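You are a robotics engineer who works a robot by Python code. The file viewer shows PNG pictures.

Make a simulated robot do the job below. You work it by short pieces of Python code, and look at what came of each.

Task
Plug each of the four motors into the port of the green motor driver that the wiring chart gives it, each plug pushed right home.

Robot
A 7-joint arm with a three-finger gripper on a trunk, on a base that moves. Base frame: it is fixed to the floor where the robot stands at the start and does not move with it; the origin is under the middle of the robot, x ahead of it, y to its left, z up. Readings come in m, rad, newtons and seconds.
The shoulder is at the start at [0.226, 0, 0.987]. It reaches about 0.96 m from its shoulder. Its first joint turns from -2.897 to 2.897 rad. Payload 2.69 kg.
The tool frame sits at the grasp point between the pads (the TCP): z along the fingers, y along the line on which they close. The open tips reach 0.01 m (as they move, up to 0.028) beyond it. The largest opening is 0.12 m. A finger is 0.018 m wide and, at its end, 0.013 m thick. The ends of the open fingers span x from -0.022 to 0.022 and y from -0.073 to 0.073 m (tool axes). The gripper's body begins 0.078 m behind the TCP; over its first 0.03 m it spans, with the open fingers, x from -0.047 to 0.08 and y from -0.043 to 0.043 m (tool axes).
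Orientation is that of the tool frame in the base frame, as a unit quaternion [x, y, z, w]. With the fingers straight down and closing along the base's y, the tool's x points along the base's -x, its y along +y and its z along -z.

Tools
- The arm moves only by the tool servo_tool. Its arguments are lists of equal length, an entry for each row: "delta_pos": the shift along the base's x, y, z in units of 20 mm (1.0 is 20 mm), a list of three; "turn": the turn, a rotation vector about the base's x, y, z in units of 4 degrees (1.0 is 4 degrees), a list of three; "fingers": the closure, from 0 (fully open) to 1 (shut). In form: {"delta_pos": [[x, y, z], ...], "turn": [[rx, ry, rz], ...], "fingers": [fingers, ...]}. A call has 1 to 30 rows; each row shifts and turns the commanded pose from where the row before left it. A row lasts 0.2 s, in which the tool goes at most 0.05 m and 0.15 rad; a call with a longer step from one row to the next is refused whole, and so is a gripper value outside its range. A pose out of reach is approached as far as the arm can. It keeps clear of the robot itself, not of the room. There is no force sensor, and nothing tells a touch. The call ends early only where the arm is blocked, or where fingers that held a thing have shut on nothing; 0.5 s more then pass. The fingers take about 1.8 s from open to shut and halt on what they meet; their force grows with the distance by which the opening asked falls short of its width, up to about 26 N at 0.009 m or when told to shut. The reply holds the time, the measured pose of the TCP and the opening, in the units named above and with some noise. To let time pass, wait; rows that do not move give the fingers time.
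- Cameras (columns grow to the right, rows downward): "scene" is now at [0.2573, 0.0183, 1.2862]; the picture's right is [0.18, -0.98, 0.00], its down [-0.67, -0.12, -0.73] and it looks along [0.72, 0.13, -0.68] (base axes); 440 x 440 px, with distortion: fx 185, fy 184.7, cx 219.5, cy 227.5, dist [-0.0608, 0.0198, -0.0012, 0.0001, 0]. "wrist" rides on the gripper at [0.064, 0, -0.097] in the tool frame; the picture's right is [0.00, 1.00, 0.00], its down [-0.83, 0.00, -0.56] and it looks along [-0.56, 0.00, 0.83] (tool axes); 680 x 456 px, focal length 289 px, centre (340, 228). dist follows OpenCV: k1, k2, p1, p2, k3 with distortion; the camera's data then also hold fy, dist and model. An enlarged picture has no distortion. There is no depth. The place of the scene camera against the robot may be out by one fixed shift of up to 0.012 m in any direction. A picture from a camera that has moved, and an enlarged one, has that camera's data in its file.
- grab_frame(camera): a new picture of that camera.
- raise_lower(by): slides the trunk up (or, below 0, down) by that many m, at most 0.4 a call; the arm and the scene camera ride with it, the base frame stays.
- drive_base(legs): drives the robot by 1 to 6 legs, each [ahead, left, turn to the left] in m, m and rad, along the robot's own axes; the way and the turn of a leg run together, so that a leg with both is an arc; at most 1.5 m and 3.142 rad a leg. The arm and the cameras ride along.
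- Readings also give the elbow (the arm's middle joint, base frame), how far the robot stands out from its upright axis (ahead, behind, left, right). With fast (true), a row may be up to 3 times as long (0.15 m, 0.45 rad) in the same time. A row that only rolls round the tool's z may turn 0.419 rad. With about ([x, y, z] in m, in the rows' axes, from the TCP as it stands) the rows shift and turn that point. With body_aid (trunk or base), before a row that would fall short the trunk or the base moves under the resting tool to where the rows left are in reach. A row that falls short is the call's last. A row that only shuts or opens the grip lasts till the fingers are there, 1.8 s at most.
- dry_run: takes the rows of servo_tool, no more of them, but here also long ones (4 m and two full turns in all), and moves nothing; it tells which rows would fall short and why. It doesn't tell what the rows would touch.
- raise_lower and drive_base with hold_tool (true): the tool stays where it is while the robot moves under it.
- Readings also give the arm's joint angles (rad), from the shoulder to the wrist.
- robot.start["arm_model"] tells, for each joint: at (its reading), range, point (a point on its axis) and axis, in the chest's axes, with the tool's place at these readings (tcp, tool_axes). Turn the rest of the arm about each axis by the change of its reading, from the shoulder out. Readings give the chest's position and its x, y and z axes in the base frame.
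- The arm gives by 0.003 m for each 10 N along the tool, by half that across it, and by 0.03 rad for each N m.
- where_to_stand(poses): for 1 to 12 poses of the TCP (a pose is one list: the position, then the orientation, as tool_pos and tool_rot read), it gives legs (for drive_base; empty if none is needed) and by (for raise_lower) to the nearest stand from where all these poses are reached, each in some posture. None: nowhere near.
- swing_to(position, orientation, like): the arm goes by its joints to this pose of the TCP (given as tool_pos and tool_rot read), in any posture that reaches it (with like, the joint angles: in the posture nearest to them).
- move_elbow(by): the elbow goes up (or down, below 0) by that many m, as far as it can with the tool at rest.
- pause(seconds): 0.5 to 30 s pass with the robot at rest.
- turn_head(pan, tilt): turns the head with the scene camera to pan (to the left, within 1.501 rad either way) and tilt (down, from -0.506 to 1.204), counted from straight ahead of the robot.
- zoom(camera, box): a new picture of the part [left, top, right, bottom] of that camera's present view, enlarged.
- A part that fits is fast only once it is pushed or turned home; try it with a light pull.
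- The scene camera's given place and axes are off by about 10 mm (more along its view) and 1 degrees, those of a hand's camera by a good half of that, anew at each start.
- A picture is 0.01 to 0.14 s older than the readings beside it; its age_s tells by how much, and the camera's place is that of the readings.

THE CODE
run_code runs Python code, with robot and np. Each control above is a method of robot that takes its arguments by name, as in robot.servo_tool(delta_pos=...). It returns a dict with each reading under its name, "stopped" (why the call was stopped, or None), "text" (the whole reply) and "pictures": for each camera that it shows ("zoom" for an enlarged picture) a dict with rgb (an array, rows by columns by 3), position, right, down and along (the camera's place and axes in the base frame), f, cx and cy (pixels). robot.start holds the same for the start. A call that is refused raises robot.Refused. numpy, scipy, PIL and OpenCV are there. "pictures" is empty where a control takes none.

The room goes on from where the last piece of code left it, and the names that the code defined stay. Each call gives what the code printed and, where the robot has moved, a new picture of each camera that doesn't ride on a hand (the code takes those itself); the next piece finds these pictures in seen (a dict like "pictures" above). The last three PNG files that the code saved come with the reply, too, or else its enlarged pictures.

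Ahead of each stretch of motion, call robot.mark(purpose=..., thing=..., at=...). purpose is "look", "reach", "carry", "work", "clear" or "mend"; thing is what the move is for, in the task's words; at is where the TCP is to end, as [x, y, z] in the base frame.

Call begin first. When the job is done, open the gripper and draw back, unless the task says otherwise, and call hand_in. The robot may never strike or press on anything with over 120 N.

Request:
begin()

```text
The code runs in /workdir/runs/start0.
clock: 0.0
tool_pos: [0.5311, -0.1264, 1.0535]
tool_rot: [0.0, 1.0, 0.0, 0.0]
opening: 0.1199
joint angles: [-0.74, 1.944, 0.916, 2.004, 0.915, 1.939, 1.623]
elbow: [0.485, 0.1995, 1.135]
trunk travel left (down, up): [-0.564, 0.049]
robot x, y, heading: [-0.0017, -0.0012, 0.004]
stands out: [0.584, 0.306, 0.306, 0.306]
chest position: [0.1271, -0.0, 0.9877]
chest axes: [[1.0, 0.0, 0.0], [0.0, 1.0, 0.0], [0.0, 0.0, 1.0]]
head pan, tilt: [0.178, 0.747]
at 0 s; pictures: scene
```

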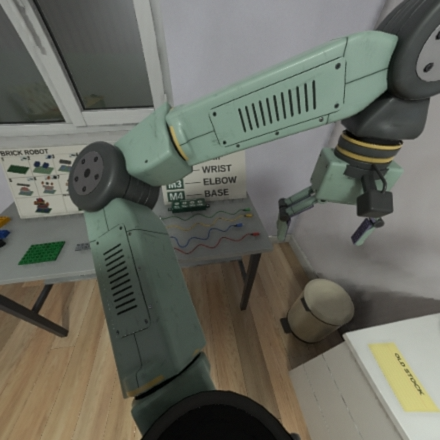

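```python
from PIL import Image
s=robot.start
for k,v in s.items():
    if k!='pictures': print(k,v)
for k,p in s['pictures'].items():
    print(k,{a:b for a,b in p.items() if a!='rgb'})
def save(p,name,scale=1):
    im=Image.fromarray(np.asarray(p['rgb']).astype(np.uint8))
    if scale!=1: im=im.resize((int(im.width*scale),int(im.height*scale)),Image.LANCZOS)
    im.save(name)
w=robot.grab_frame(camera='wrist')
p=w['pictures']['wrist'];print({a:b for a,b in p.items() if a!='rgb'})
save(p,'w.png')
z=robot.zoom(camera='scene',box=[150,140,290,280])
save(z['pictures']['zoom'],'z1.png');print({a:b for a,b in z['pictures']['zoom'].items() if a!='rgb'})
z=robot.zoom(camera='scene',box=[0,135,140,275])
save(z['pictures']['zoom'],'z2.png')
```

```text
stopped None
text clock: 0.0
tool_pos: [0.5311, -0.1264, 1.0535]
tool_rot: [0.0, 1.0, 0.0, 0.0]
opening: 0.1199
joint angles: [-0.74, 1.944, 0.916, 2.004, 0.915, 1.939, 1.623]
elbow: [0.485, 0.1995, 1.135]
trunk travel left (down, up): [-0.564, 0.049]
robot x, y, heading: [-0.0017, -0.0012, 0.004]
stands out: [0.584, 0.306, 0.306, 0.306]
chest position: [0.1271, -0.0, 0.9877]
chest axes: [[1.0, 0.0, 0.0], [0.0, 1.0, 0.0], [0.0, 0.0, 1.0]]
head pan, tilt: [0.178, 0.747]
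clock 0.0
tool_pos [0.5311, -0.1264, 1.0535]
tool_rot [0.0, 1.0, 0.0, 0.0]
opening 0.1199
joint angles [-0.74, 1.944, 0.916, 2.004, 0.915, 1.939, 1.623]
elbow [0.485, 0.1995, 1.135]
trunk travel left (down, up) [-0.564, 0.049]
robot x, y, heading [-0.0017, -0.0012, 0.004]
stands out [0.584, 0.306, 0.306, 0.306]
chest position [0.1271, -0.0, 0.9877]
chest axes [[1.0, 0.0, 0.0], [0.0, 1.0, 0.0], [0.0, 0.0, 1.0]]
head pan, tilt [0.178, 0.747]
arm_model {'at': [-0.74019, 1.94377, 0.917, 2.00416, 0.91525, 1.93976, 1.62333], 'range': [[-2.86234, 2.86234], [-1.15192, 2.16421], [-2.56563, 2.56563], [0.03491, 2.56563], [-2.86234, 2.86234], [-2.00713, 2.00713], [-3.00197, 3.00197]], 'point': [[0.1, 0.0, 0.1], [0.1, 0.0, 0.0], [0.1743, 0.0678, 0.0394], [0.3607, 0.2001, 0.1512], [0.3938, 0.1021, 0.2128], [0.4056, -0.1259, 0.3012], [0.4056, -0.126, 0.2312]], 'axis': [[0.0, 0.0, -1.0], [0.6744, -0.7384, 0.0], [0.6876, 0.628, 0.3644], [0.6238, -0.2541, -0.7392], [0.0485, -0.9313, 0.361], [0.9986, 0.0521, 0.0001], [0.0001, -0.0005, -1.0]], 'slides': [False, False, False, False, False, False, False], 'tcp': [0.4057, -0.126, 0.0658], 'tool_axes': [[-1.0, 0.0005, -0.0001], [0.0005, 1.0, -0.0005], [0.0001, -0.0005, -1.0]]}
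scene {'position': array([0.2573, 0.0183, 1.2862]), 'right': array([ 0.1777, -0.9841,  0.    ]), 'down': array([-0.6686, -0.1207, -0.7338]), 'along': array([ 0.7221,  0.1304, -0.6794]), 'f': 185.0, 'cx': 219.5, 'cy': 227.5, 'fy': 184.7, 'dist': array([-0.0608,  0.0198, -0.0012,  0.0001,  0.    ]), 'model': 'radial', 'age_s': 0.022}
wrist {'position': array([ 0.4683, -0.1268,  1.1487]), 'right': array([-4.1e-03,  1.0e+00, -8.0e-04]), 'down': array([0.8322, 0.0039, 0.5546]), 'along': array([ 0.5546,  0.0017, -0.8322]), 'f': 289.1, 'cx': 340.0, 'cy': 228.0, 'age_s': 0.03}
{'position': array([ 0.4683, -0.1268,  1.1487]), 'right': array([-4.1e-03,  1.0e+00, -8.0e-04]), 'down': array([0.8322, 0.0039, 0.5546]), 'along': array([ 0.5546,  0.0017, -0.8322]), 'f': 289.1, 'cx': 340.0, 'cy': 228.0, 'age_s': 0.03}
{'position': array([0.2573, 0.0183, 1.2862]), 'right': array([ 0.1777, -0.9841,  0.    ]), 'down': array([-0.6686, -0.1207, -0.7338]), 'along': array([ 0.7221,  0.1304, -0.6794]), 'f': 570.2, 'cx': 218.5, 'cy': 275.3, 'age_s': 0.022}
at 0 s; pictures: w.png, z1.png, z2.png
```

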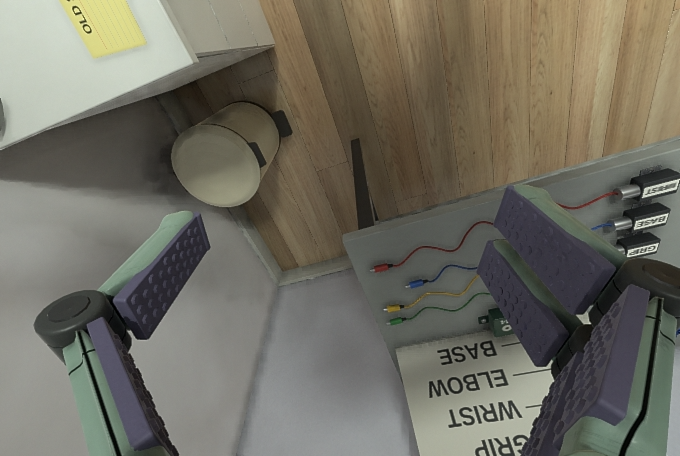

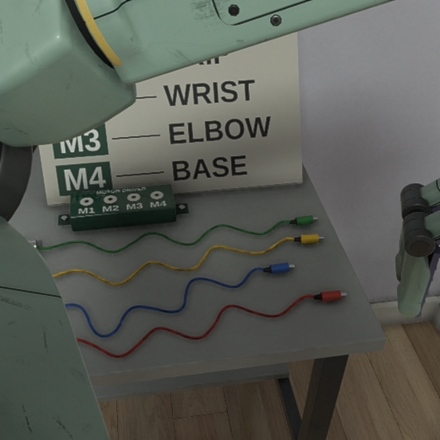

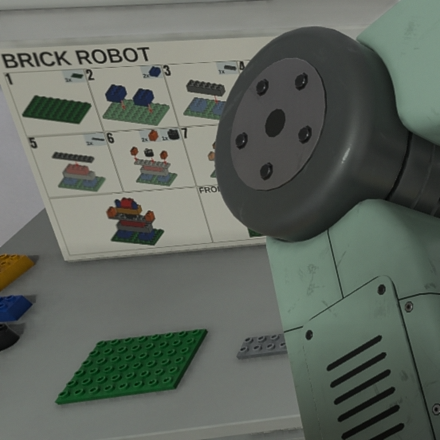

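```python
def Z(cam,box,name=None,scale=1):
    z=robot.zoom(camera=cam,box=[int(round(b)) for b in box])['pictures']['zoom']
    if name: save(z,name,scale)
    return z
zs1=Z('scene',[165,185,215,235],'z1.png',2)
zs2=Z('scene',[222,200,266,244],'z2.png',2)
zw1=Z('wrist',[560,150,680,270],'z3.png',2)
print(zs1['rgb'].shape,zw1['rgb'].shape)
```

```text
(440, 440, 3) (456, 680, 3)
at 0 s; pictures: z1.png, z2.png, z3.png
```

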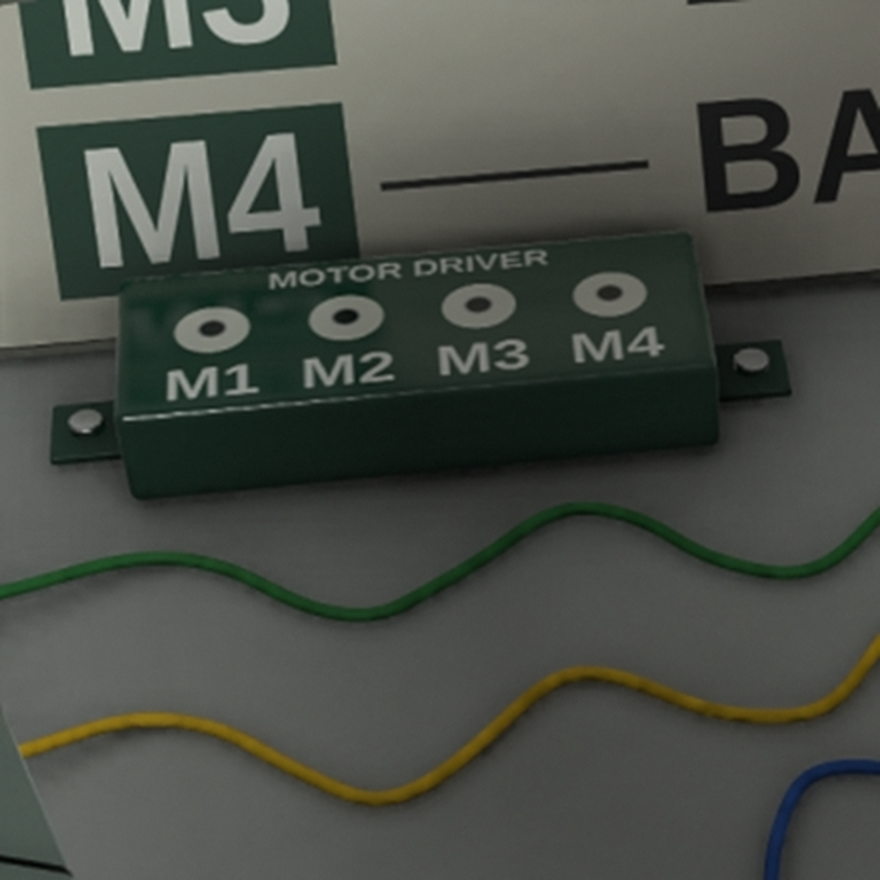

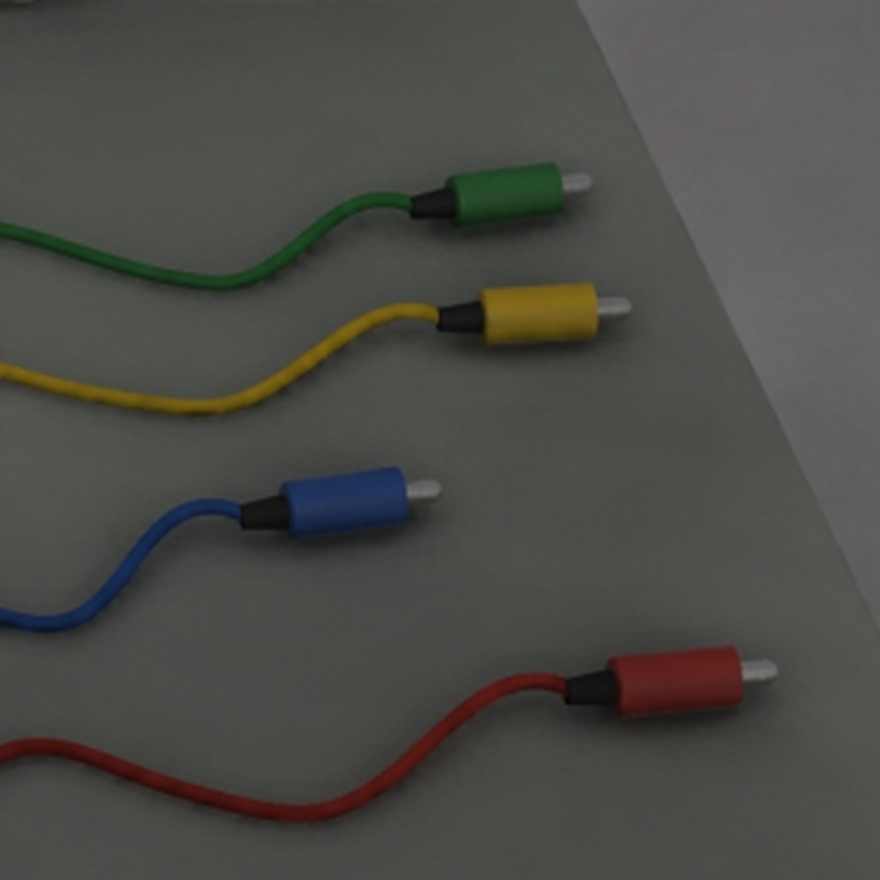

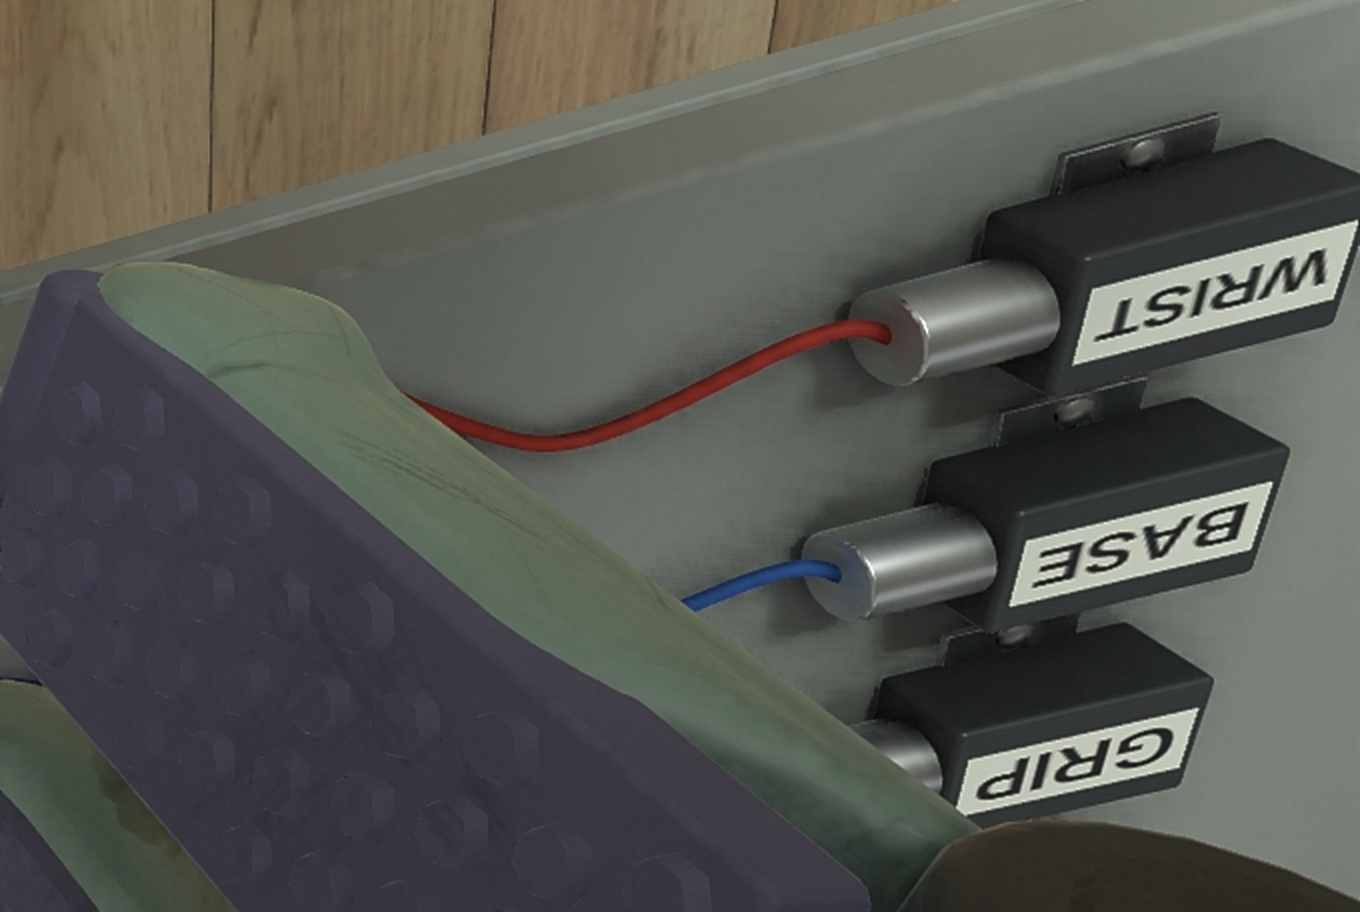

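```python
zw2=Z('wrist',[340,240,460,340],'z1.png',2)
zw3=Z('wrist',[420,270,560,370],'z2.png',2)
save(s['pictures']['scene'],'z3.png',2)
print(zw2['rgb'].shape,{a:b for a,b in zw2.items() if a!='rgb'})
print({a:b for a,b in zs2.items() if a!='rgb'})
```

```text
(456, 680, 3) {'position': array([ 0.4683, -0.1268,  1.1487]), 'right': array([-4.1e-03,  1.0e+00, -8.0e-04]), 'down': array([0.8322, 0.0039, 0.5546]), 'along': array([ 0.5546,  0.0017, -0.8322]), 'f': 1318.1, 'cx': 66.4, 'cy': -54.7, 'age_s': 0.03}
{'position': array([0.2573, 0.0183, 1.2862]), 'right': array([ 0.1777, -0.9841,  0.    ]), 'down': array([-0.6686, -0.1207, -0.7338]), 'along': array([ 0.7221,  0.1304, -0.6794]), 'f': 1838.9, 'cx': -24.6, 'cy': 274.9, 'age_s': 0.022}
at 0 s; pictures: z1.png, z2.png, z3.png
```

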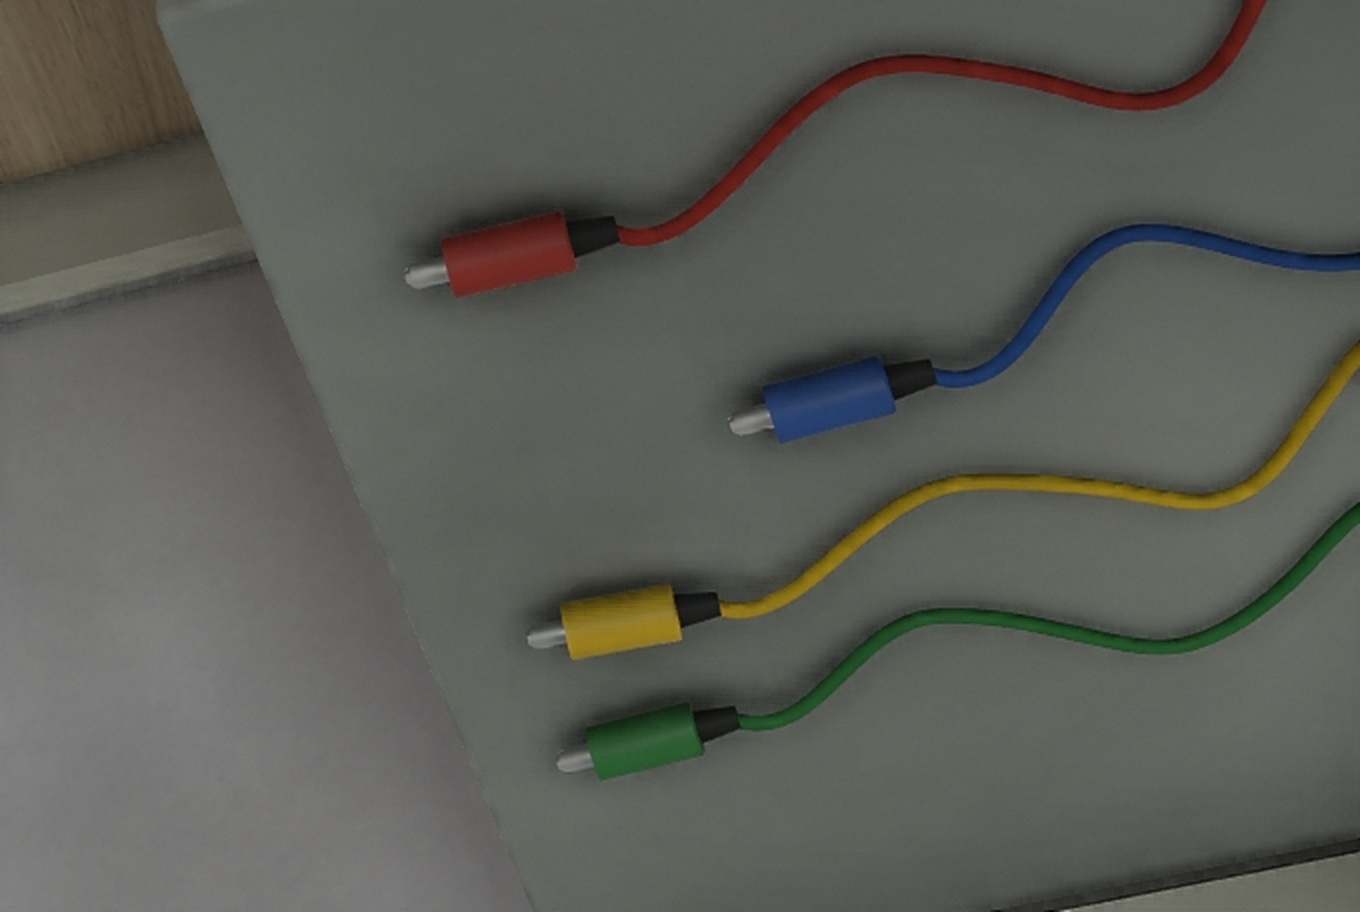

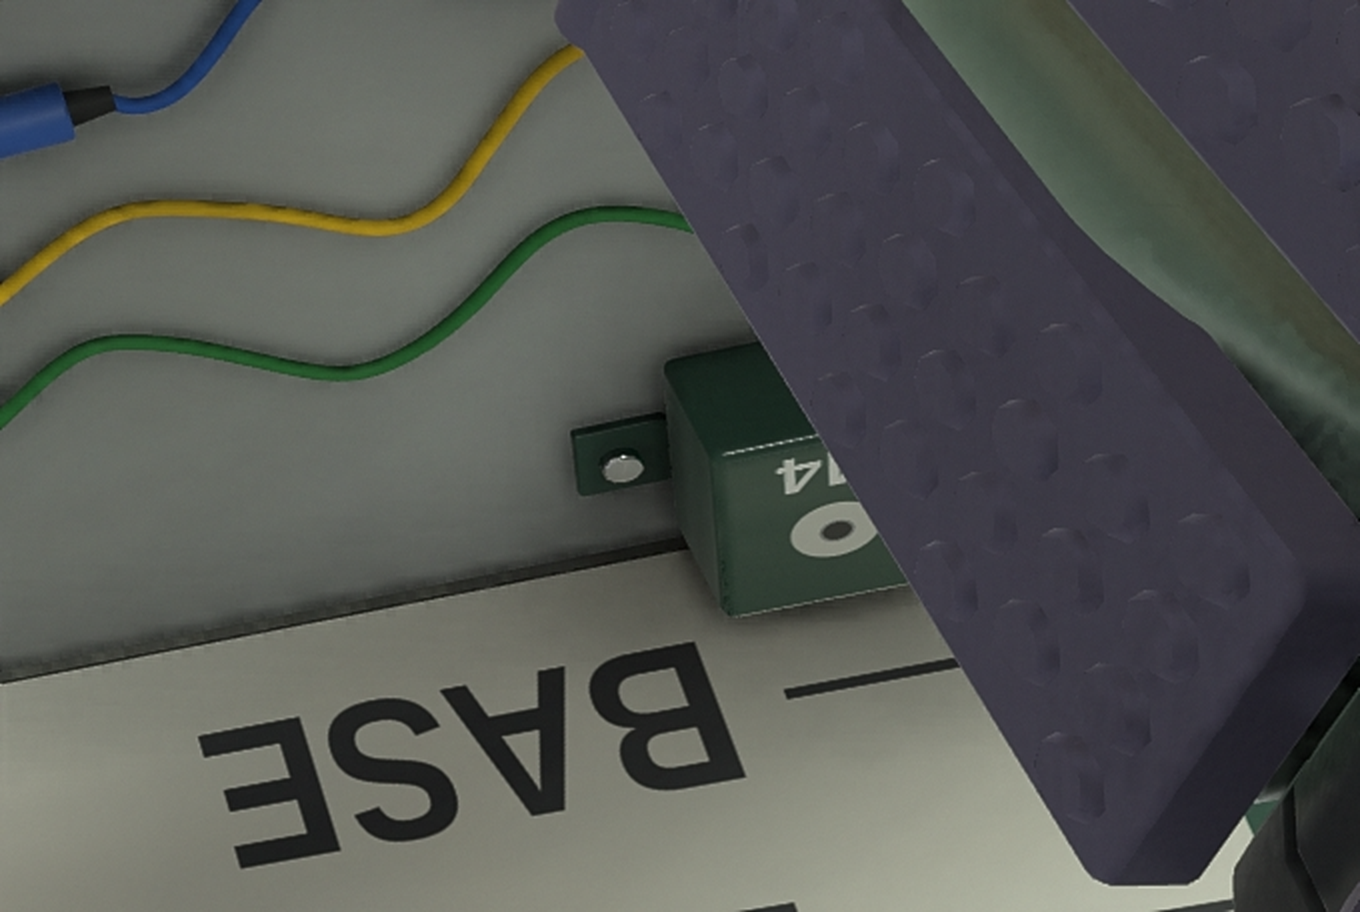

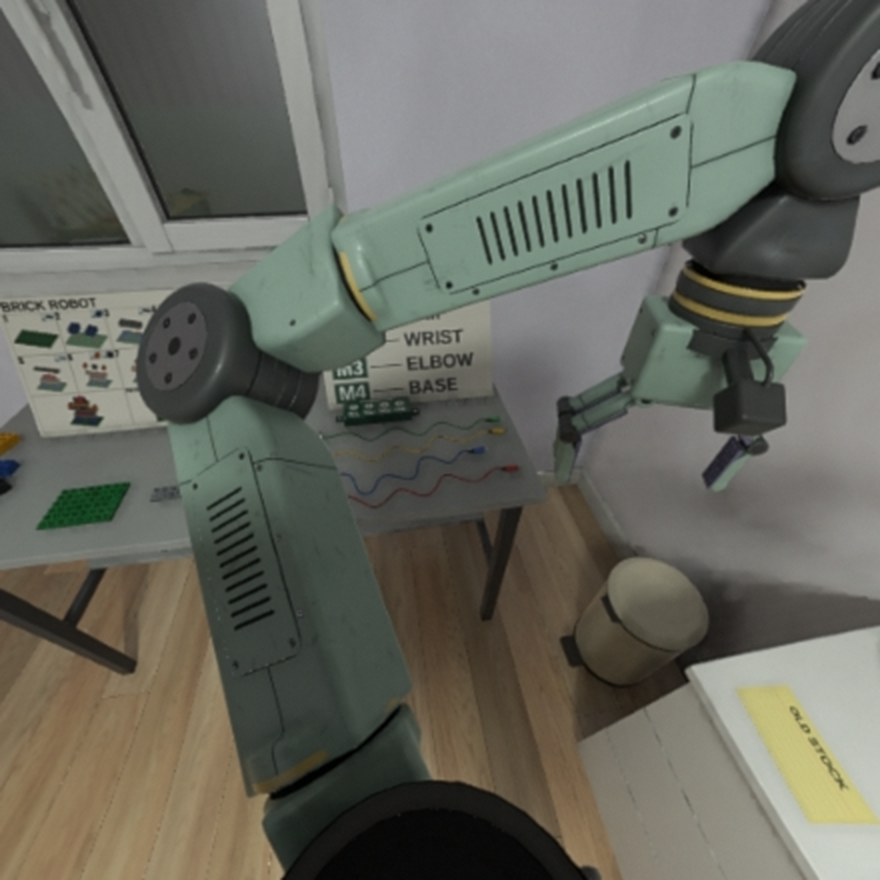

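```python
import cv2
from scipy.spatial.transform import Rotation as Rot
np.set_printoptions(precision=4,suppress=True,linewidth=160)
def ray(p,u,v):
    fy=p.get('fy',p['f'])
    if 'dist' in p and p['dist'] is not None:
        K=np.array([[p['f'],0,p['cx']],[0,fy,p['cy']],[0,0,1.]])
        x,y=cv2.undistortPoints(np.array([[[u,v]]],float),K,np.array(p['dist']))[0,0]
    else: x,y=(u-p['cx'])/p['f'],(v-p['cy'])/fy
    d=np.array(p['along'])+x*np.array(p['right'])+y*np.array(p['down'])
    return np.array(p['position']),d/np.linalg.norm(d)
def proj(p,X):
    d=np.array(X)-p['position'];z=d@p['along']
    x,y=d@p['right']/z,d@p['down']/z
    if p.get('dist') is not None:
        k1,k2,p1,p2,k3=p['dist'];r=x*x+y*y;q=1+k1*r+k2*r*r+k3*r**3
        x,y=x*q+2*p1*x*y+p2*(r+2*x*x),y*q+p1*(r+2*y*y)+2*p2*x*y
    return np.array([p['cx']+p['f']*x,p['cy']+p.get('fy',p['f'])*y])
def tri(rays):
    A=np.zeros((3,3));b=np.zeros(3)
    for o,d in rays:
        M=np.eye(3)-np.outer(d,d);A+=M;b+=M@o
    X=np.linalg.solve(A,b)
    return X,[round(float(np.linalg.norm(np.cross(X-o,d))),4) for o,d in rays]
def onz(r,z):
    o,d=r;return o+d*(z-o[2])/d[2]
def r2(p,u,v,sc=2): return ray(p,(u+.5)/sc-.5,(v+.5)/sc-.5)
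pts={'red tip':((778,670),(405,277)),'red tail':((567,691),(618,231)),'blue tip':((441,489),(728,425)),'blue tail':((242,517),(934,373)),
'yel tip':((631,306),(527,638)),'yel tail':((439,319),(719,605)),'grn tip':((594,182),(557,764)),'grn tail':((412,207),(738,718))}
for k,(a,b) in pts.items():
    print(k,*tri([r2(zs2,*a),r2(zw2,*b)]))
print('M4',*tri([r2(zs1,610,293),r2(zw3,837,530)]))
print('screw',*tri([r2(zs1,751,359),r2(zw3,623,467)]))
print('corner',*tri([r2(zs1,714,365),r2(zw3,720,456)]))
print('tab',*tri([r2(zs1,791,391),r2(zw3,572,434)]))
```

```text
red tip [ 0.8811 -0.0621  0.6919] [0.0013, 0.0013]
red tail [ 0.8662 -0.0147  0.692 ] [0.0008, 0.0008]
blue tip [0.9297 0.019  0.6911] [0.0018, 0.0018]
blue tail [0.9111 0.0653 0.6918] [0.0014, 0.0014]
yel tip [ 1.0059 -0.023   0.6924] [0.0026, 0.0026]
yel tail [0.9935 0.0249 0.6916] [0.0022, 0.0022]
grn tip [ 1.0553 -0.0109  0.6932] [0.0028, 0.0028]
grn tail [1.0384 0.0357 0.6913] [0.0027, 0.0027]
M4 [1.0395 0.2674 0.7172] [0.0032, 0.0032]
screw [1.0503 0.227  0.6896] [0.0036, 0.0036]
corner [1.0084 0.2273 0.7183] [0.0027, 0.0027]
tab [1.0413 0.2123 0.6859] [0.0034, 0.0034]
at 0 s; pictures: none, as the robot has not moved
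```

```python
S0=s['pictures']['scene'];W0=w['pictures']['wrist']
for n,uv in zip('1234',[(212,328),(346,316),(479,304),(610,293)]): print('M'+n,onz(r2(zs1,*uv),0.718))
for uv in [(122,418),(714,365),(692,233),(122,283)]: print('drv',onz(r2(zs1,*uv),0.718))
for uv in [(0,352),(879,272)]: print('chartbot',onz(r2(zs1,*uv),0.685))
for n,uv in dict(corner=(545,499),front=(365,527),frontL=(0,562),backR=(496,392),chartR=(493,395),chartL=(329,410)).items(): print(n,onz(r2(S0,*uv),0.685))
for n,uv in dict(corner=(343,235),front=(680,138),chartR=(396,349),m_wrist=(618,193),m_base=(613,226)).items(): print('w',n,onz(ray(W0,*uv),0.685 if n[0]!='m' else 0.70))
for n,uv in dict(legfoot=(487,619),legfootL=(130,672),binfoot=(572,660),cabfoot=(581,743),wallcorner=(578,492)).items(): print(n,onz(r2(S0,*uv),0.0))
for n,uv in dict(legfoot=(355,140),cabfoot=(274,45),wallcorner=(283,272)).items(): print('w',n,onz(ray(W0,*uv),0))
print('cab top',tri([r2(S0,686,668),ray(W0,197,57)]))
za=Z('scene',[150,140,260,250],'z1.png',2)
zb=Z('wrist',[380,320,600,456],'z2.png',2)
```

```text
M1 [1.0047 0.382  0.718 ]
M2 [1.0179 0.3442 0.718 ]
M3 [1.0311 0.3063 0.718 ]
M4 [1.0438 0.2685 0.718 ]
drv [0.9572 0.3924 0.718 ]
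drv [1.0132 0.2285 0.718 ]
drv [1.0801 0.2516 0.718 ]
drv [1.0224 0.4174 0.718 ]
chartbot [1.0238 0.4647 0.685 ]
chartbot [1.1167 0.1997 0.685 ]
corner [ 0.8015 -0.112   0.685 ]
front [0.6638 0.2421 0.685 ]
frontL [0.4549 0.8977 0.685 ]
backR [1.1972 0.0189 0.685 ]
chartR [1.1797 0.0264 0.685 ]
chartL [1.0249 0.4688 0.685 ]
w corner [ 0.7938 -0.1199  0.685 ]
w front [0.6023 0.4156 0.685 ]
w chartR [1.1652 0.0254 0.685 ]
w m_wrist [0.6926 0.3532 0.7   ]
w m_base [0.7605 0.3804 0.7   ]
legfoot [ 0.8248 -0.0478  0.    ]
legfootL [0.4335 1.0629 0.    ]
binfoot [ 0.7352 -0.3331  0.    ]
cabfoot [ 0.5107 -0.3438  0.    ]
wallcorner [ 1.4918 -0.4146  0.    ]
w legfoot [ 0.8138 -0.0667  0.    ]
w cabfoot [ 0.4962 -0.3492  0.    ]
w wallcorner [ 1.5163 -0.4262  0.    ]
cab top (array([ 0.4952, -0.3207,  0.6853]), [0.0039, 0.0039])
at 0 s; pictures: z1.png, z2.png
```

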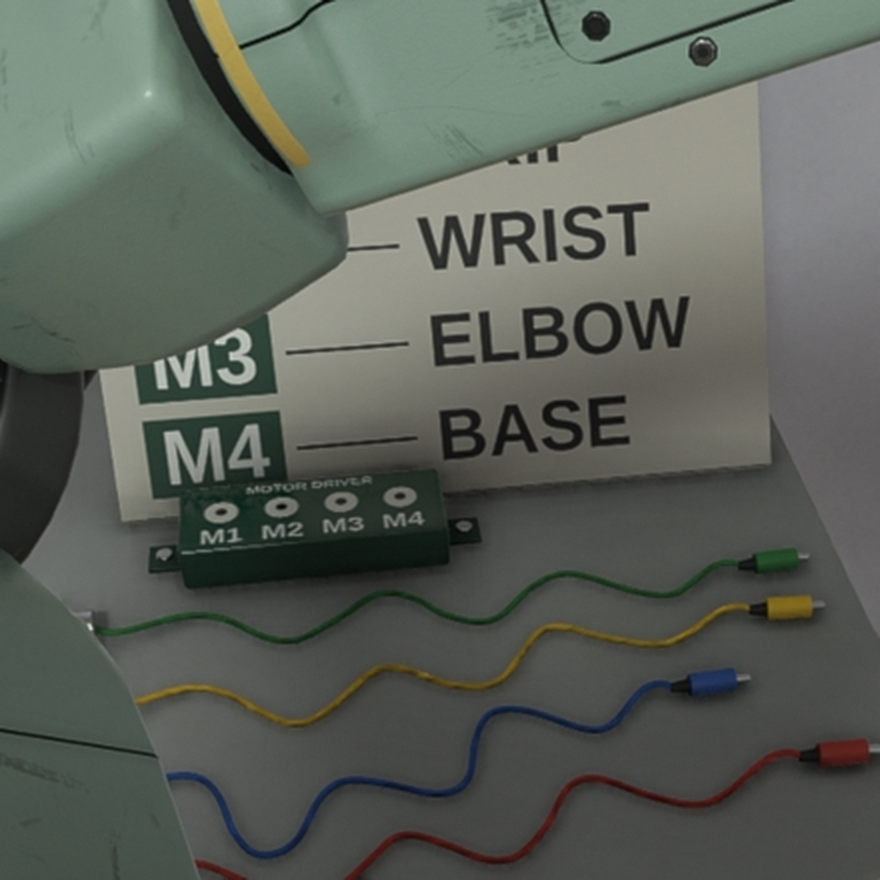

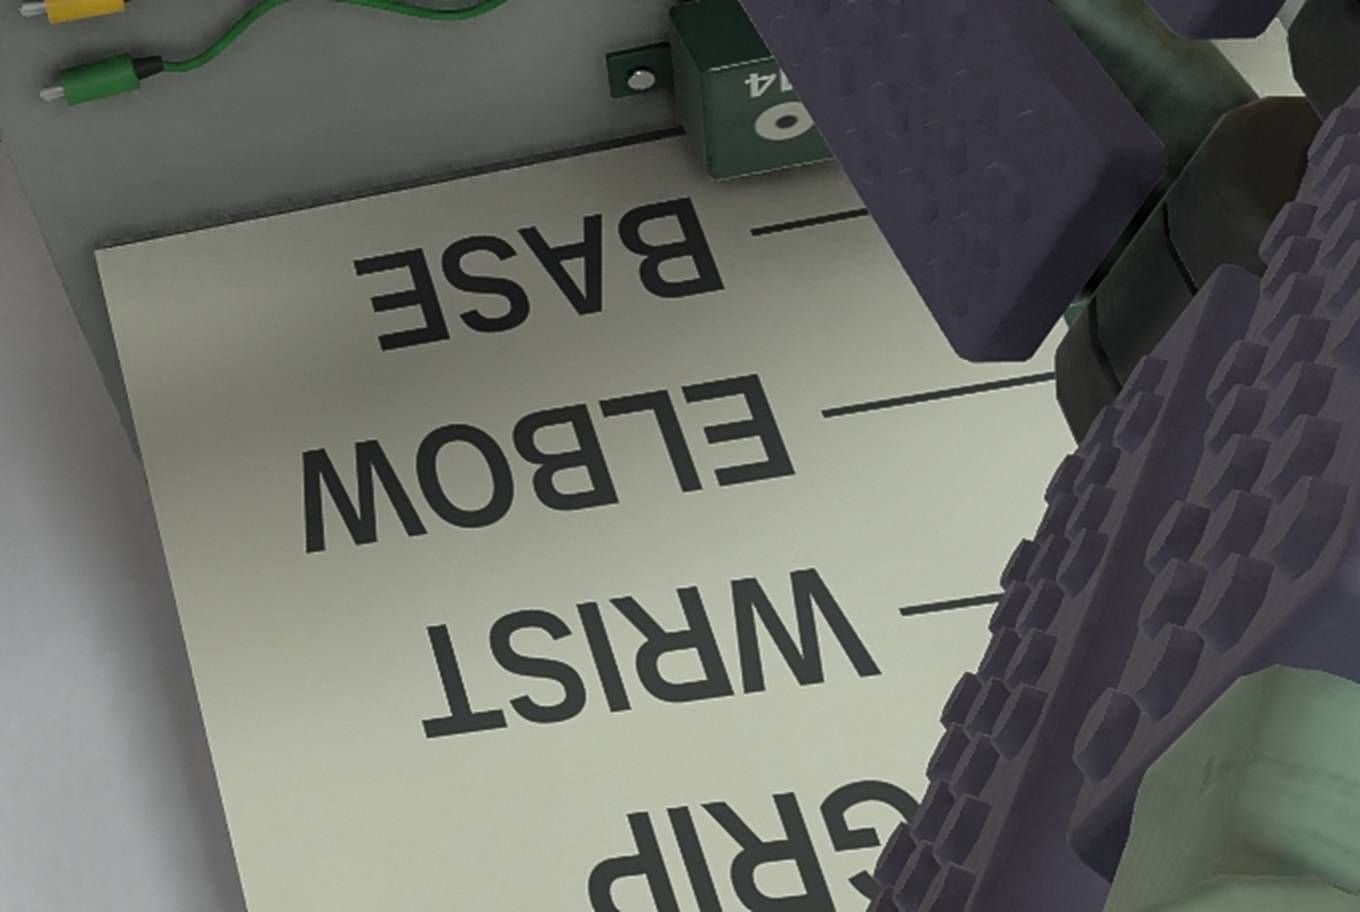

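```python
for i in range(4):
    r=robot.grab_frame(camera='wrist')
    print({k:v for k,v in r.items() if k not in('pictures','text')}, r['pictures']['wrist']['position'], r['pictures']['wrist']['along'])
print(r['text'])
d=robot.dry_run(delta_pos=[[5,0,-5]],turn=[[0,0,-17]],fingers=[0.7])
print(d)
yaw=np.radians(19.2);U=np.array([np.cos(yaw),np.sin(yaw),0]);V=np.array([-np.sin(yaw),np.cos(yaw),0]);EZ=np.array([0,0,1.])
def uv(X): return np.array([X@U,X@V,X[2]])
# chart lean
for a,b in [((630,443),(355,260)),((689,297),(304,450)),((649,203),(422,737))]:
    X,e=tri([r2(za,*a),r2(zb,*b)]);print(uv(X),e)
zc=Z('scene',[260,0,440,260],'z1.png',2)
zd=Z('wrist',[20,180,260,360],'z2.png',2)
ze=Z('wrist',[450,170,680,380],'z3.png',2)
```

```text
{'stopped': None, 'taken': ''} [ 0.4683 -0.1268  1.1487] [ 0.5546  0.0017 -0.8322]
{'stopped': None, 'taken': ''} [ 0.4683 -0.1268  1.1487] [ 0.5546  0.0017 -0.8322]
{'stopped': None, 'taken': ''} [ 0.4683 -0.1268  1.1487] [ 0.5546  0.0017 -0.8322]
{'stopped': None, 'taken': ''} [ 0.4683 -0.1268  1.1487] [ 0.5546  0.0017 -0.8322]
taken
{'stopped': None, 'text': 'every row is in reach', 'every row is in reach': '', 'pictures': {}}
[ 1.1184 -0.2571  0.7103] [0.0044, 0.0044]
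[ 1.1265 -0.2971  0.7975] [0.0214, 0.0214]
[ 1.2148 -0.2841  0.8451] [0.004, 0.004]
at 0 s; pictures: scene, z1.png, z2.png, z3.png
```

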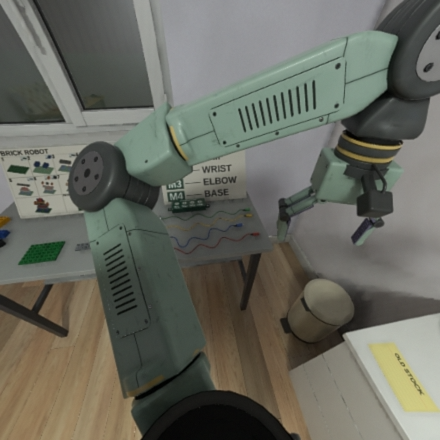

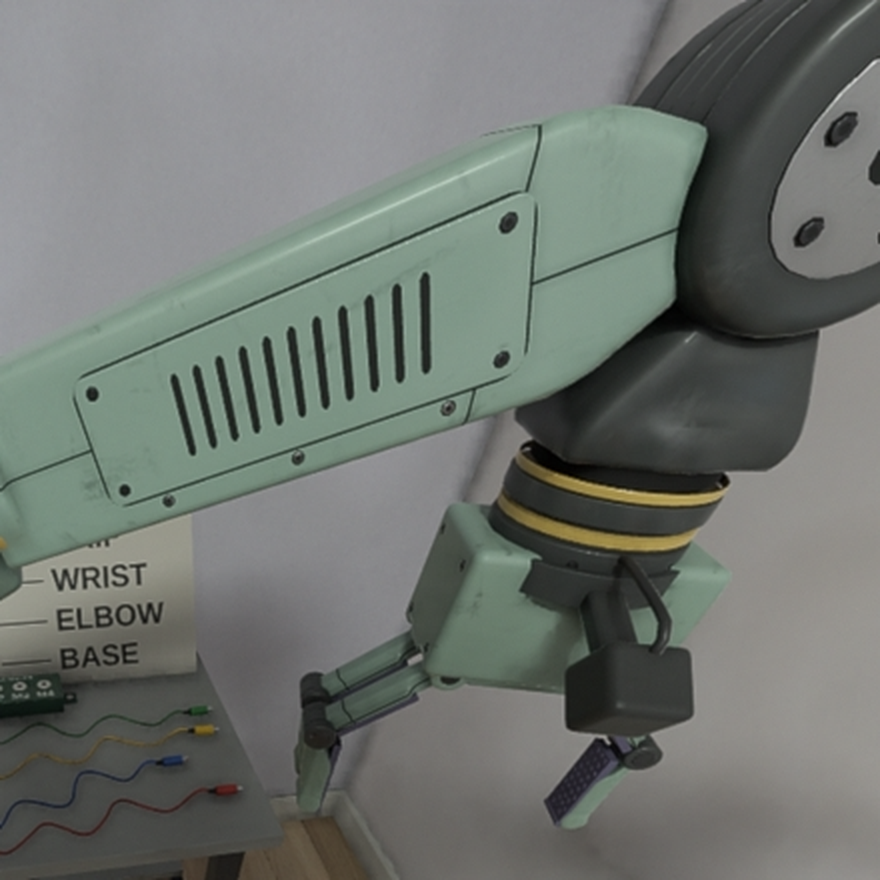

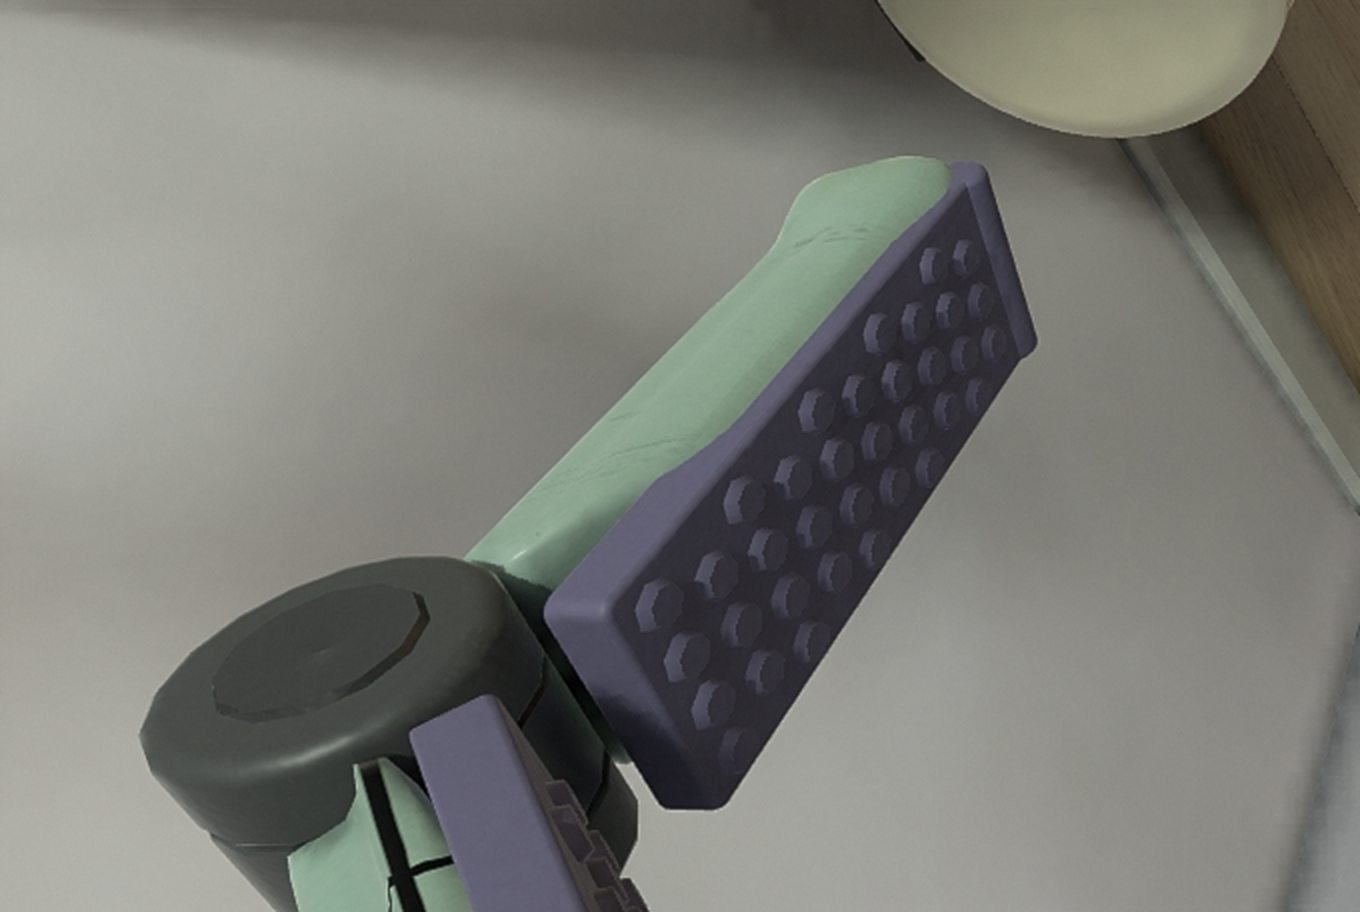

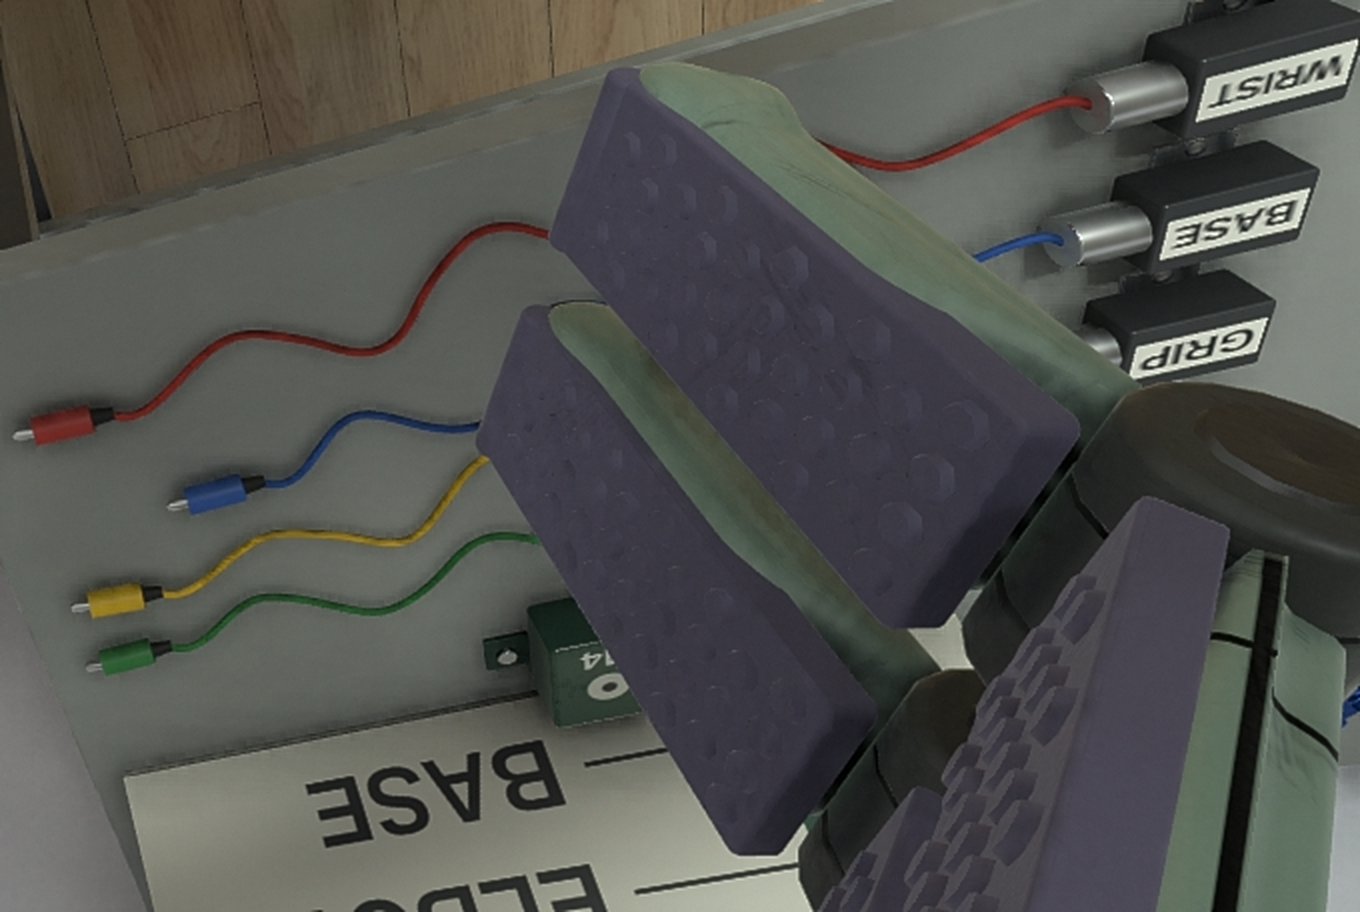

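```python
for a,b in [((630,443),(355,260)),((626,395),(381,351)),((689,297),(306,551)),((649,203),(422,737)),((430,317),(795,474)),((418,217),(881,673)),((441,410),(724,289))]:
    X,e=tri([r2(za,*a),r2(zb,*b)]);print(uv(X),e)
print({a:b for a,b in zc.items() if a!='rgb'})
Wc=np.array([0.5317,-0.126,1.289]);ax=np.array([0.9986,0.0521,0])
for h in (0.03,0.04,0.05,0.06): print(h,proj(zc,Wc-h*ax)*2, [proj(zc,Wc-(h-0.01)*ax+np.array([0,0,-rr]))*2 for rr in (0.04,0.05,0.06)])
# plug dims
def P(p,u,v,z=0.692): return onz(r2(p,u,v),z)
a,b,c,d_,t,e=[P(zw2,*x) for x in [(442,240),(455,297),(563,212),(577,269),(405,277),(618,231)]]
print('dia',np.linalg.norm(a-b),np.linalg.norm(c-d_),'len',np.linalg.norm(a-c),'pin',np.linalg.norm((a+b)/2-t),'tail',np.linalg.norm((c+d_)/2-e),'pin dia',np.linalg.norm(P(zw2,425,262)-P(zw2,430,288)))
am=s['arm_model'];q0=np.array(am['at']);AP=np.array(am['point']);AX=np.array(am['axis']);AX/=np.linalg.norm(AX,axis=1)[:,None];RG=np.array(am['range'])
def fk(q):
    R=np.eye(3);t=np.zeros(3);pts=[]
    for i in range(7):
        pts.append(R@AP[i]+t)
        Ri=Rot.from_rotvec(AX[i]*(q[i]-q0[i])).as_matrix()
        t=t+R@(AP[i]-Ri@AP[i]);R=R@Ri
    return R@np.array(am['tcp'])+t,R@np.array(am['tool_axes']).T,np.array(pts)
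print(fk(np.zeros(7)))
```

```text
[ 1.1184 -0.2571  0.7103] [0.0044, 0.0044]
[ 1.1407 -0.2574  0.7369] [0.004, 0.004]
[ 1.1766 -0.308   0.7907] [0.004, 0.004]
[ 1.2148 -0.2841  0.8451] [0.004, 0.004]
[ 1.1746 -0.123   0.7921] [0.0034, 0.0034]
[ 1.205  -0.1207  0.85  ] [0.0046, 0.0046]
[ 1.1363 -0.1243  0.7397] [0.0041, 0.0041]
{'position': array([0.2573, 0.0183, 1.2862]), 'right': array([ 0.1777, -0.9841,  0.    ]), 'down': array([-0.6686, -0.1207, -0.7338]), 'along': array([ 0.7221,  0.1304, -0.6794]), 'f': 299.0, 'cx': 54.3, 'cy': 384.2, 'age_s': 0.022}
0.03 [827.2557 200.017 ] [array([700.9341, 374.2182]), array([680.4892, 410.1168]), array([661.4086, 443.6199])]
0.04 [857.4385 199.2961] [array([720.3959, 380.5709]), array([698.4685, 417.6203]), array([678.0584, 452.1058])]
0.05 [890.737  198.5007] [array([741.4723, 387.4506]), array([717.8837, 425.723 ]), array([695.9903, 461.245 ])]
0.06 [927.6596 197.6187] [array([764.3727, 394.9257]), array([738.9139, 434.4998]), array([715.358, 471.116])]
dia 0.01791009261866508 0.01780412185205105 len 0.02813781737315708 pin 0.010197772496820499 tail 0.011041662882792493 pin dia 0.008144426662689865
(array([ 0.1001,  0.    , -0.9554]), array([[-1.    ,  0.0001, -0.0001],
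       [ 0.0001,  1.    , -0.0001],
       [ 0.0001, -0.0001, -1.    ]]), array([[ 0.1   ,  0.    ,  0.1   ],
       [ 0.1   ,  0.    ,  0.    ],
       [ 0.1   , -0.    , -0.108 ],
       [ 0.1353, -0.0001, -0.36  ],
       [ 0.1001, -0.0001, -0.4751],
       [ 0.1001, -0.    , -0.72  ],
       [ 0.1   , -0.    , -0.79  ]]))
at 0 s; pictures: none, as the robot has not moved
```

```python
from scipy.optimize import least_squares
def T(u,v,z): return u*U+v*V+z*EZ
def Rpick(a,th):
    # a: unit horizontal direction toward pin
    z=-EZ*np.cos(th)+a*np.sin(th);x=-a*np.cos(th)-EZ*np.sin(th)
    return np.column_stack([x,np.cross(z,x),z])
def Rins(phi,th):
    h=U*np.cos(phi)+V*np.sin(phi)
    z=h*np.cos(th)-EZ*np.sin(th);x=EZ*np.cos(th)+h*np.sin(th)
    return np.column_stack([x,np.cross(z,x),z])
def chest(bx,by,hd,z=0.9877):
    Rc=Rot.from_euler('z',hd).as_matrix();return np.array([bx,by,z])+Rc@np.array([0.126,0,0]),Rc
def ik(p,R,ch,qi,w=0.02):
    c,Rc=ch;pl=Rc.T@(p-c);Rl=Rc.T@R
    def f(q):
        a,b,_=fk(q);return np.r_[(a-pl)*10,Rot.from_matrix(b@Rl.T).as_rotvec()*3,(q-qi)*w]
    r=least_squares(f,np.clip(qi,RG[:,0]+1e-3,RG[:,1]-1e-3),bounds=(RG[:,0],RG[:,1]))
    return r.x,np.linalg.norm(r.fun[:6]),(fk(r.x)[2]@Rc.T+c)
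th=np.radians(6)
ch=chest(0.22,0.08,0.0)
rng=np.random.default_rng(0)
for name,p,R in [('pickY',T(0.944,-0.32,0.715),Rpick(-V,th)),('insM1',T(1.06,0.01,0.745),Rins(np.radians(55),th))]:
    sols=[]
    for i in range(40):
        q,e,pp=ik(p,R,ch,rng.uniform(RG[:,0],RG[:,1]),0.003)
        if e<0.005: sols.append((q,uv(pp[3])))
    print(name)
    for q,e in sorted(sols,key=lambda x:x[0][2]): print(q.round(2),e.round(2))
```

```text
pickY
[ 0.59  2.16 -2.43  1.63  2.2  -0.87  1.79] [ 0.66 -0.31  1.17]
[ 0.67  2.1  -2.29  1.63  2.07 -0.95  1.85] [ 0.64 -0.33  1.15]
[ 2.6  -0.93 -2.2   1.63 -0.91 -2.01  0.54] [ 0.75 -0.04  0.79]
[ 0.77  1.96 -2.09  1.63 -1.26  1.1  -1.21] [ 0.63 -0.36  1.11]
[ 0.85  1.81 -1.91  1.63 -1.44  1.27 -1.17] [ 0.61 -0.38  1.06]
[ 0.87  1.75 -1.84  1.63 -1.5   1.33 -1.17] [ 0.61 -0.39  1.04]
[ 0.9   1.37 -1.47  1.63  1.27 -1.71  1.93] [ 0.6  -0.39  0.92]
[ 0.89  1.3  -1.41  1.63  1.2  -1.78  1.91] [ 0.6  -0.39  0.9 ]
[ 0.81  1.05 -1.13  1.63  0.91 -2.    1.77] [ 0.61 -0.35  0.82]
[ 0.81  1.05 -1.12  1.63 -2.23  2.01 -1.37] [ 0.61 -0.35  0.82]
[ 0.81  1.05 -1.12  1.63 -2.23  2.01 -1.37] [ 0.61 -0.35  0.82]
[ 0.81  1.05 -1.12  1.63  0.91 -2.01  1.77] [ 0.61 -0.35  0.82]
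[-0.54  0.93  0.94  1.63 -0.91 -2.01  0.54] [ 0.75 -0.04  0.79]
[-0.54  0.93  0.94  1.63 -0.91 -2.01  0.54] [ 0.75 -0.04  0.79]
[-0.54  0.93  0.95  1.63  2.23  2.01 -2.6 ] [ 0.75 -0.04  0.79]
[-0.54  0.93  0.95  1.63  2.23  2.01 -2.6 ] [ 0.75 -0.04  0.79]
[-0.54  0.93  0.95  1.63  2.23  2.01 -2.6 ] [ 0.75 -0.04  0.79]
[-0.54  0.93  0.95  1.63  2.23  2.01 -2.6 ] [ 0.75 -0.04  0.79]
[-0.72  1.32  1.43  1.63 -1.36 -1.62  0.36] [0.79 0.03 0.9 ]
[-0.72  1.4   1.51  1.63 -1.44 -1.55  0.34] [0.79 0.03 0.93]
[-0.72  1.57  1.66  1.63 -1.6  -1.38  0.34] [0.79 0.03 0.98]
[-0.72  1.58  1.68  1.63 -1.61 -1.37  0.34] [0.79 0.03 0.99]
[-0.72  1.6   1.69  1.63 -1.62 -1.35  0.34] [0.79 0.03 0.99]
[-0.71  1.63  1.73  1.63 -1.66 -1.31  0.34] [0.79 0.03 1.  ]
[-2.34 -1.05  2.02  1.63 -2.23  2.01 -1.37] [ 0.61 -0.35  0.82]
[-0.56  2.02  2.16  1.63 -2.12 -0.92  0.48] [ 0.78 -0.03  1.12]
[-0.45  2.13  2.36  1.63  0.79  0.8  -2.53] [ 0.77 -0.06  1.16]
[-0.41  2.16  2.43  1.63  0.72  0.77 -2.49] [ 0.76 -0.07  1.17]
[-0.41  2.16  2.43  1.63  0.72  0.77 -2.49] [ 0.76 -0.07  1.17]
insM1
[ 0.48  1.76 -2.39  1.66  1.35  0.75 -2.88] [ 0.71 -0.31  1.03]
[ 2.44 -0.41 -2.38  1.66  1.12 -1.48  1.97] [ 0.61 -0.03  0.67]
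[ 2.44 -0.41 -2.38  1.66 -2.02  1.48 -1.18] [ 0.61 -0.03  0.67]
[ 0.68  1.49 -2.07  1.66 -2.34 -0.45  0.55] [ 0.66 -0.36  0.94]
[ 0.76  1.33 -1.92  1.66  0.3   0.36 -2.22] [ 0.64 -0.36  0.89]
[ 0.76  1.32 -1.92  1.66 -2.86 -0.36  0.94] [ 0.64 -0.36  0.89]
[ 0.76  1.32 -1.92  1.66 -2.86 -0.36  0.94] [ 0.64 -0.36  0.89]
[ 0.8   1.2  -1.81  1.66 -0.2   0.35 -1.82] [ 0.62 -0.36  0.85]
[ 0.8   1.18 -1.79  1.66 -0.26  0.36 -1.77] [ 0.62 -0.36  0.84]
[ 0.83  1.04 -1.67  1.66  2.43 -0.42  1.71] [ 0.6  -0.34  0.8 ]
[ 0.83  0.89 -1.54  1.66  2.11 -0.54  1.92] [ 0.59 -0.31  0.76]
[ 2.12 -1.15 -1.37  1.66  0.26 -1.99  1.37] [0.72 0.11 0.83]
[ 2.12 -1.15 -1.37  1.66  0.26 -1.99  1.37] [0.72 0.11 0.83]
[ 2.12 -1.15 -1.37  1.66  0.26 -1.99  1.37] [0.72 0.11 0.83]
[ 2.12 -1.15 -1.37  1.66  0.26 -1.99  1.37] [0.72 0.11 0.83]
[ 0.77  0.64 -1.27  1.66 -1.38  0.77 -1.08] [ 0.58 -0.26  0.71]
[ 0.77  0.63 -1.25  1.66 -1.39  0.78 -1.07] [ 0.58 -0.25  0.7 ]
[ 0.75  0.6  -1.2   1.66 -1.43  0.82 -1.07] [ 0.58 -0.24  0.7 ]
[ 0.66  0.51 -1.04  1.66  1.62 -0.92  2.09] [ 0.58 -0.22  0.68]
[ 0.1   0.33 -0.26  1.66 -1.77  1.2  -1.08] [ 0.59 -0.13  0.66]
[-0.19  0.32  0.1   1.66  1.29 -1.29  2.04] [ 0.59 -0.1   0.66]
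[-0.49  0.35  0.48  1.66 -1.94  1.39 -1.14] [ 0.6  -0.06  0.66]
[-0.52  0.36  0.52  1.66  1.19 -1.4   2.  ] [ 0.6  -0.06  0.66]
[-0.57  0.37  0.59  1.66  1.17 -1.42  1.99] [ 0.61 -0.05  0.66]
[-0.82  0.47  0.95  1.66  1.05 -1.55  1.93] [ 0.62 -0.01  0.68]
[-1.02  0.72  1.37  1.66  0.78 -1.77  1.76] [0.66 0.06 0.72]
[-2.33 -1.15  1.37  1.66  2.78 -0.37  1.45] [ 0.61 -0.35  0.83]
[-2.33 -1.15  1.37  1.66  2.78 -0.37  1.45] [ 0.61 -0.35  0.83]
[-2.31 -1.01  1.5   1.66 -0.78  0.44 -1.38] [ 0.6  -0.34  0.79]
[-0.99  1.27  1.87  1.66  0.09 -2.01  1.23] [0.74 0.11 0.87]
[-0.88  1.52  2.1   1.66  2.86  1.98 -2.2 ] [0.77 0.09 0.95]
[-0.73  1.72  2.34  1.66 -0.6  -1.87  0.69] [0.79 0.04 1.02]
[-0.68  1.77  2.41  1.66  2.47  1.84 -2.5 ] [0.79 0.03 1.03]
at 0 s; pictures: none, as the robot has not moved
```

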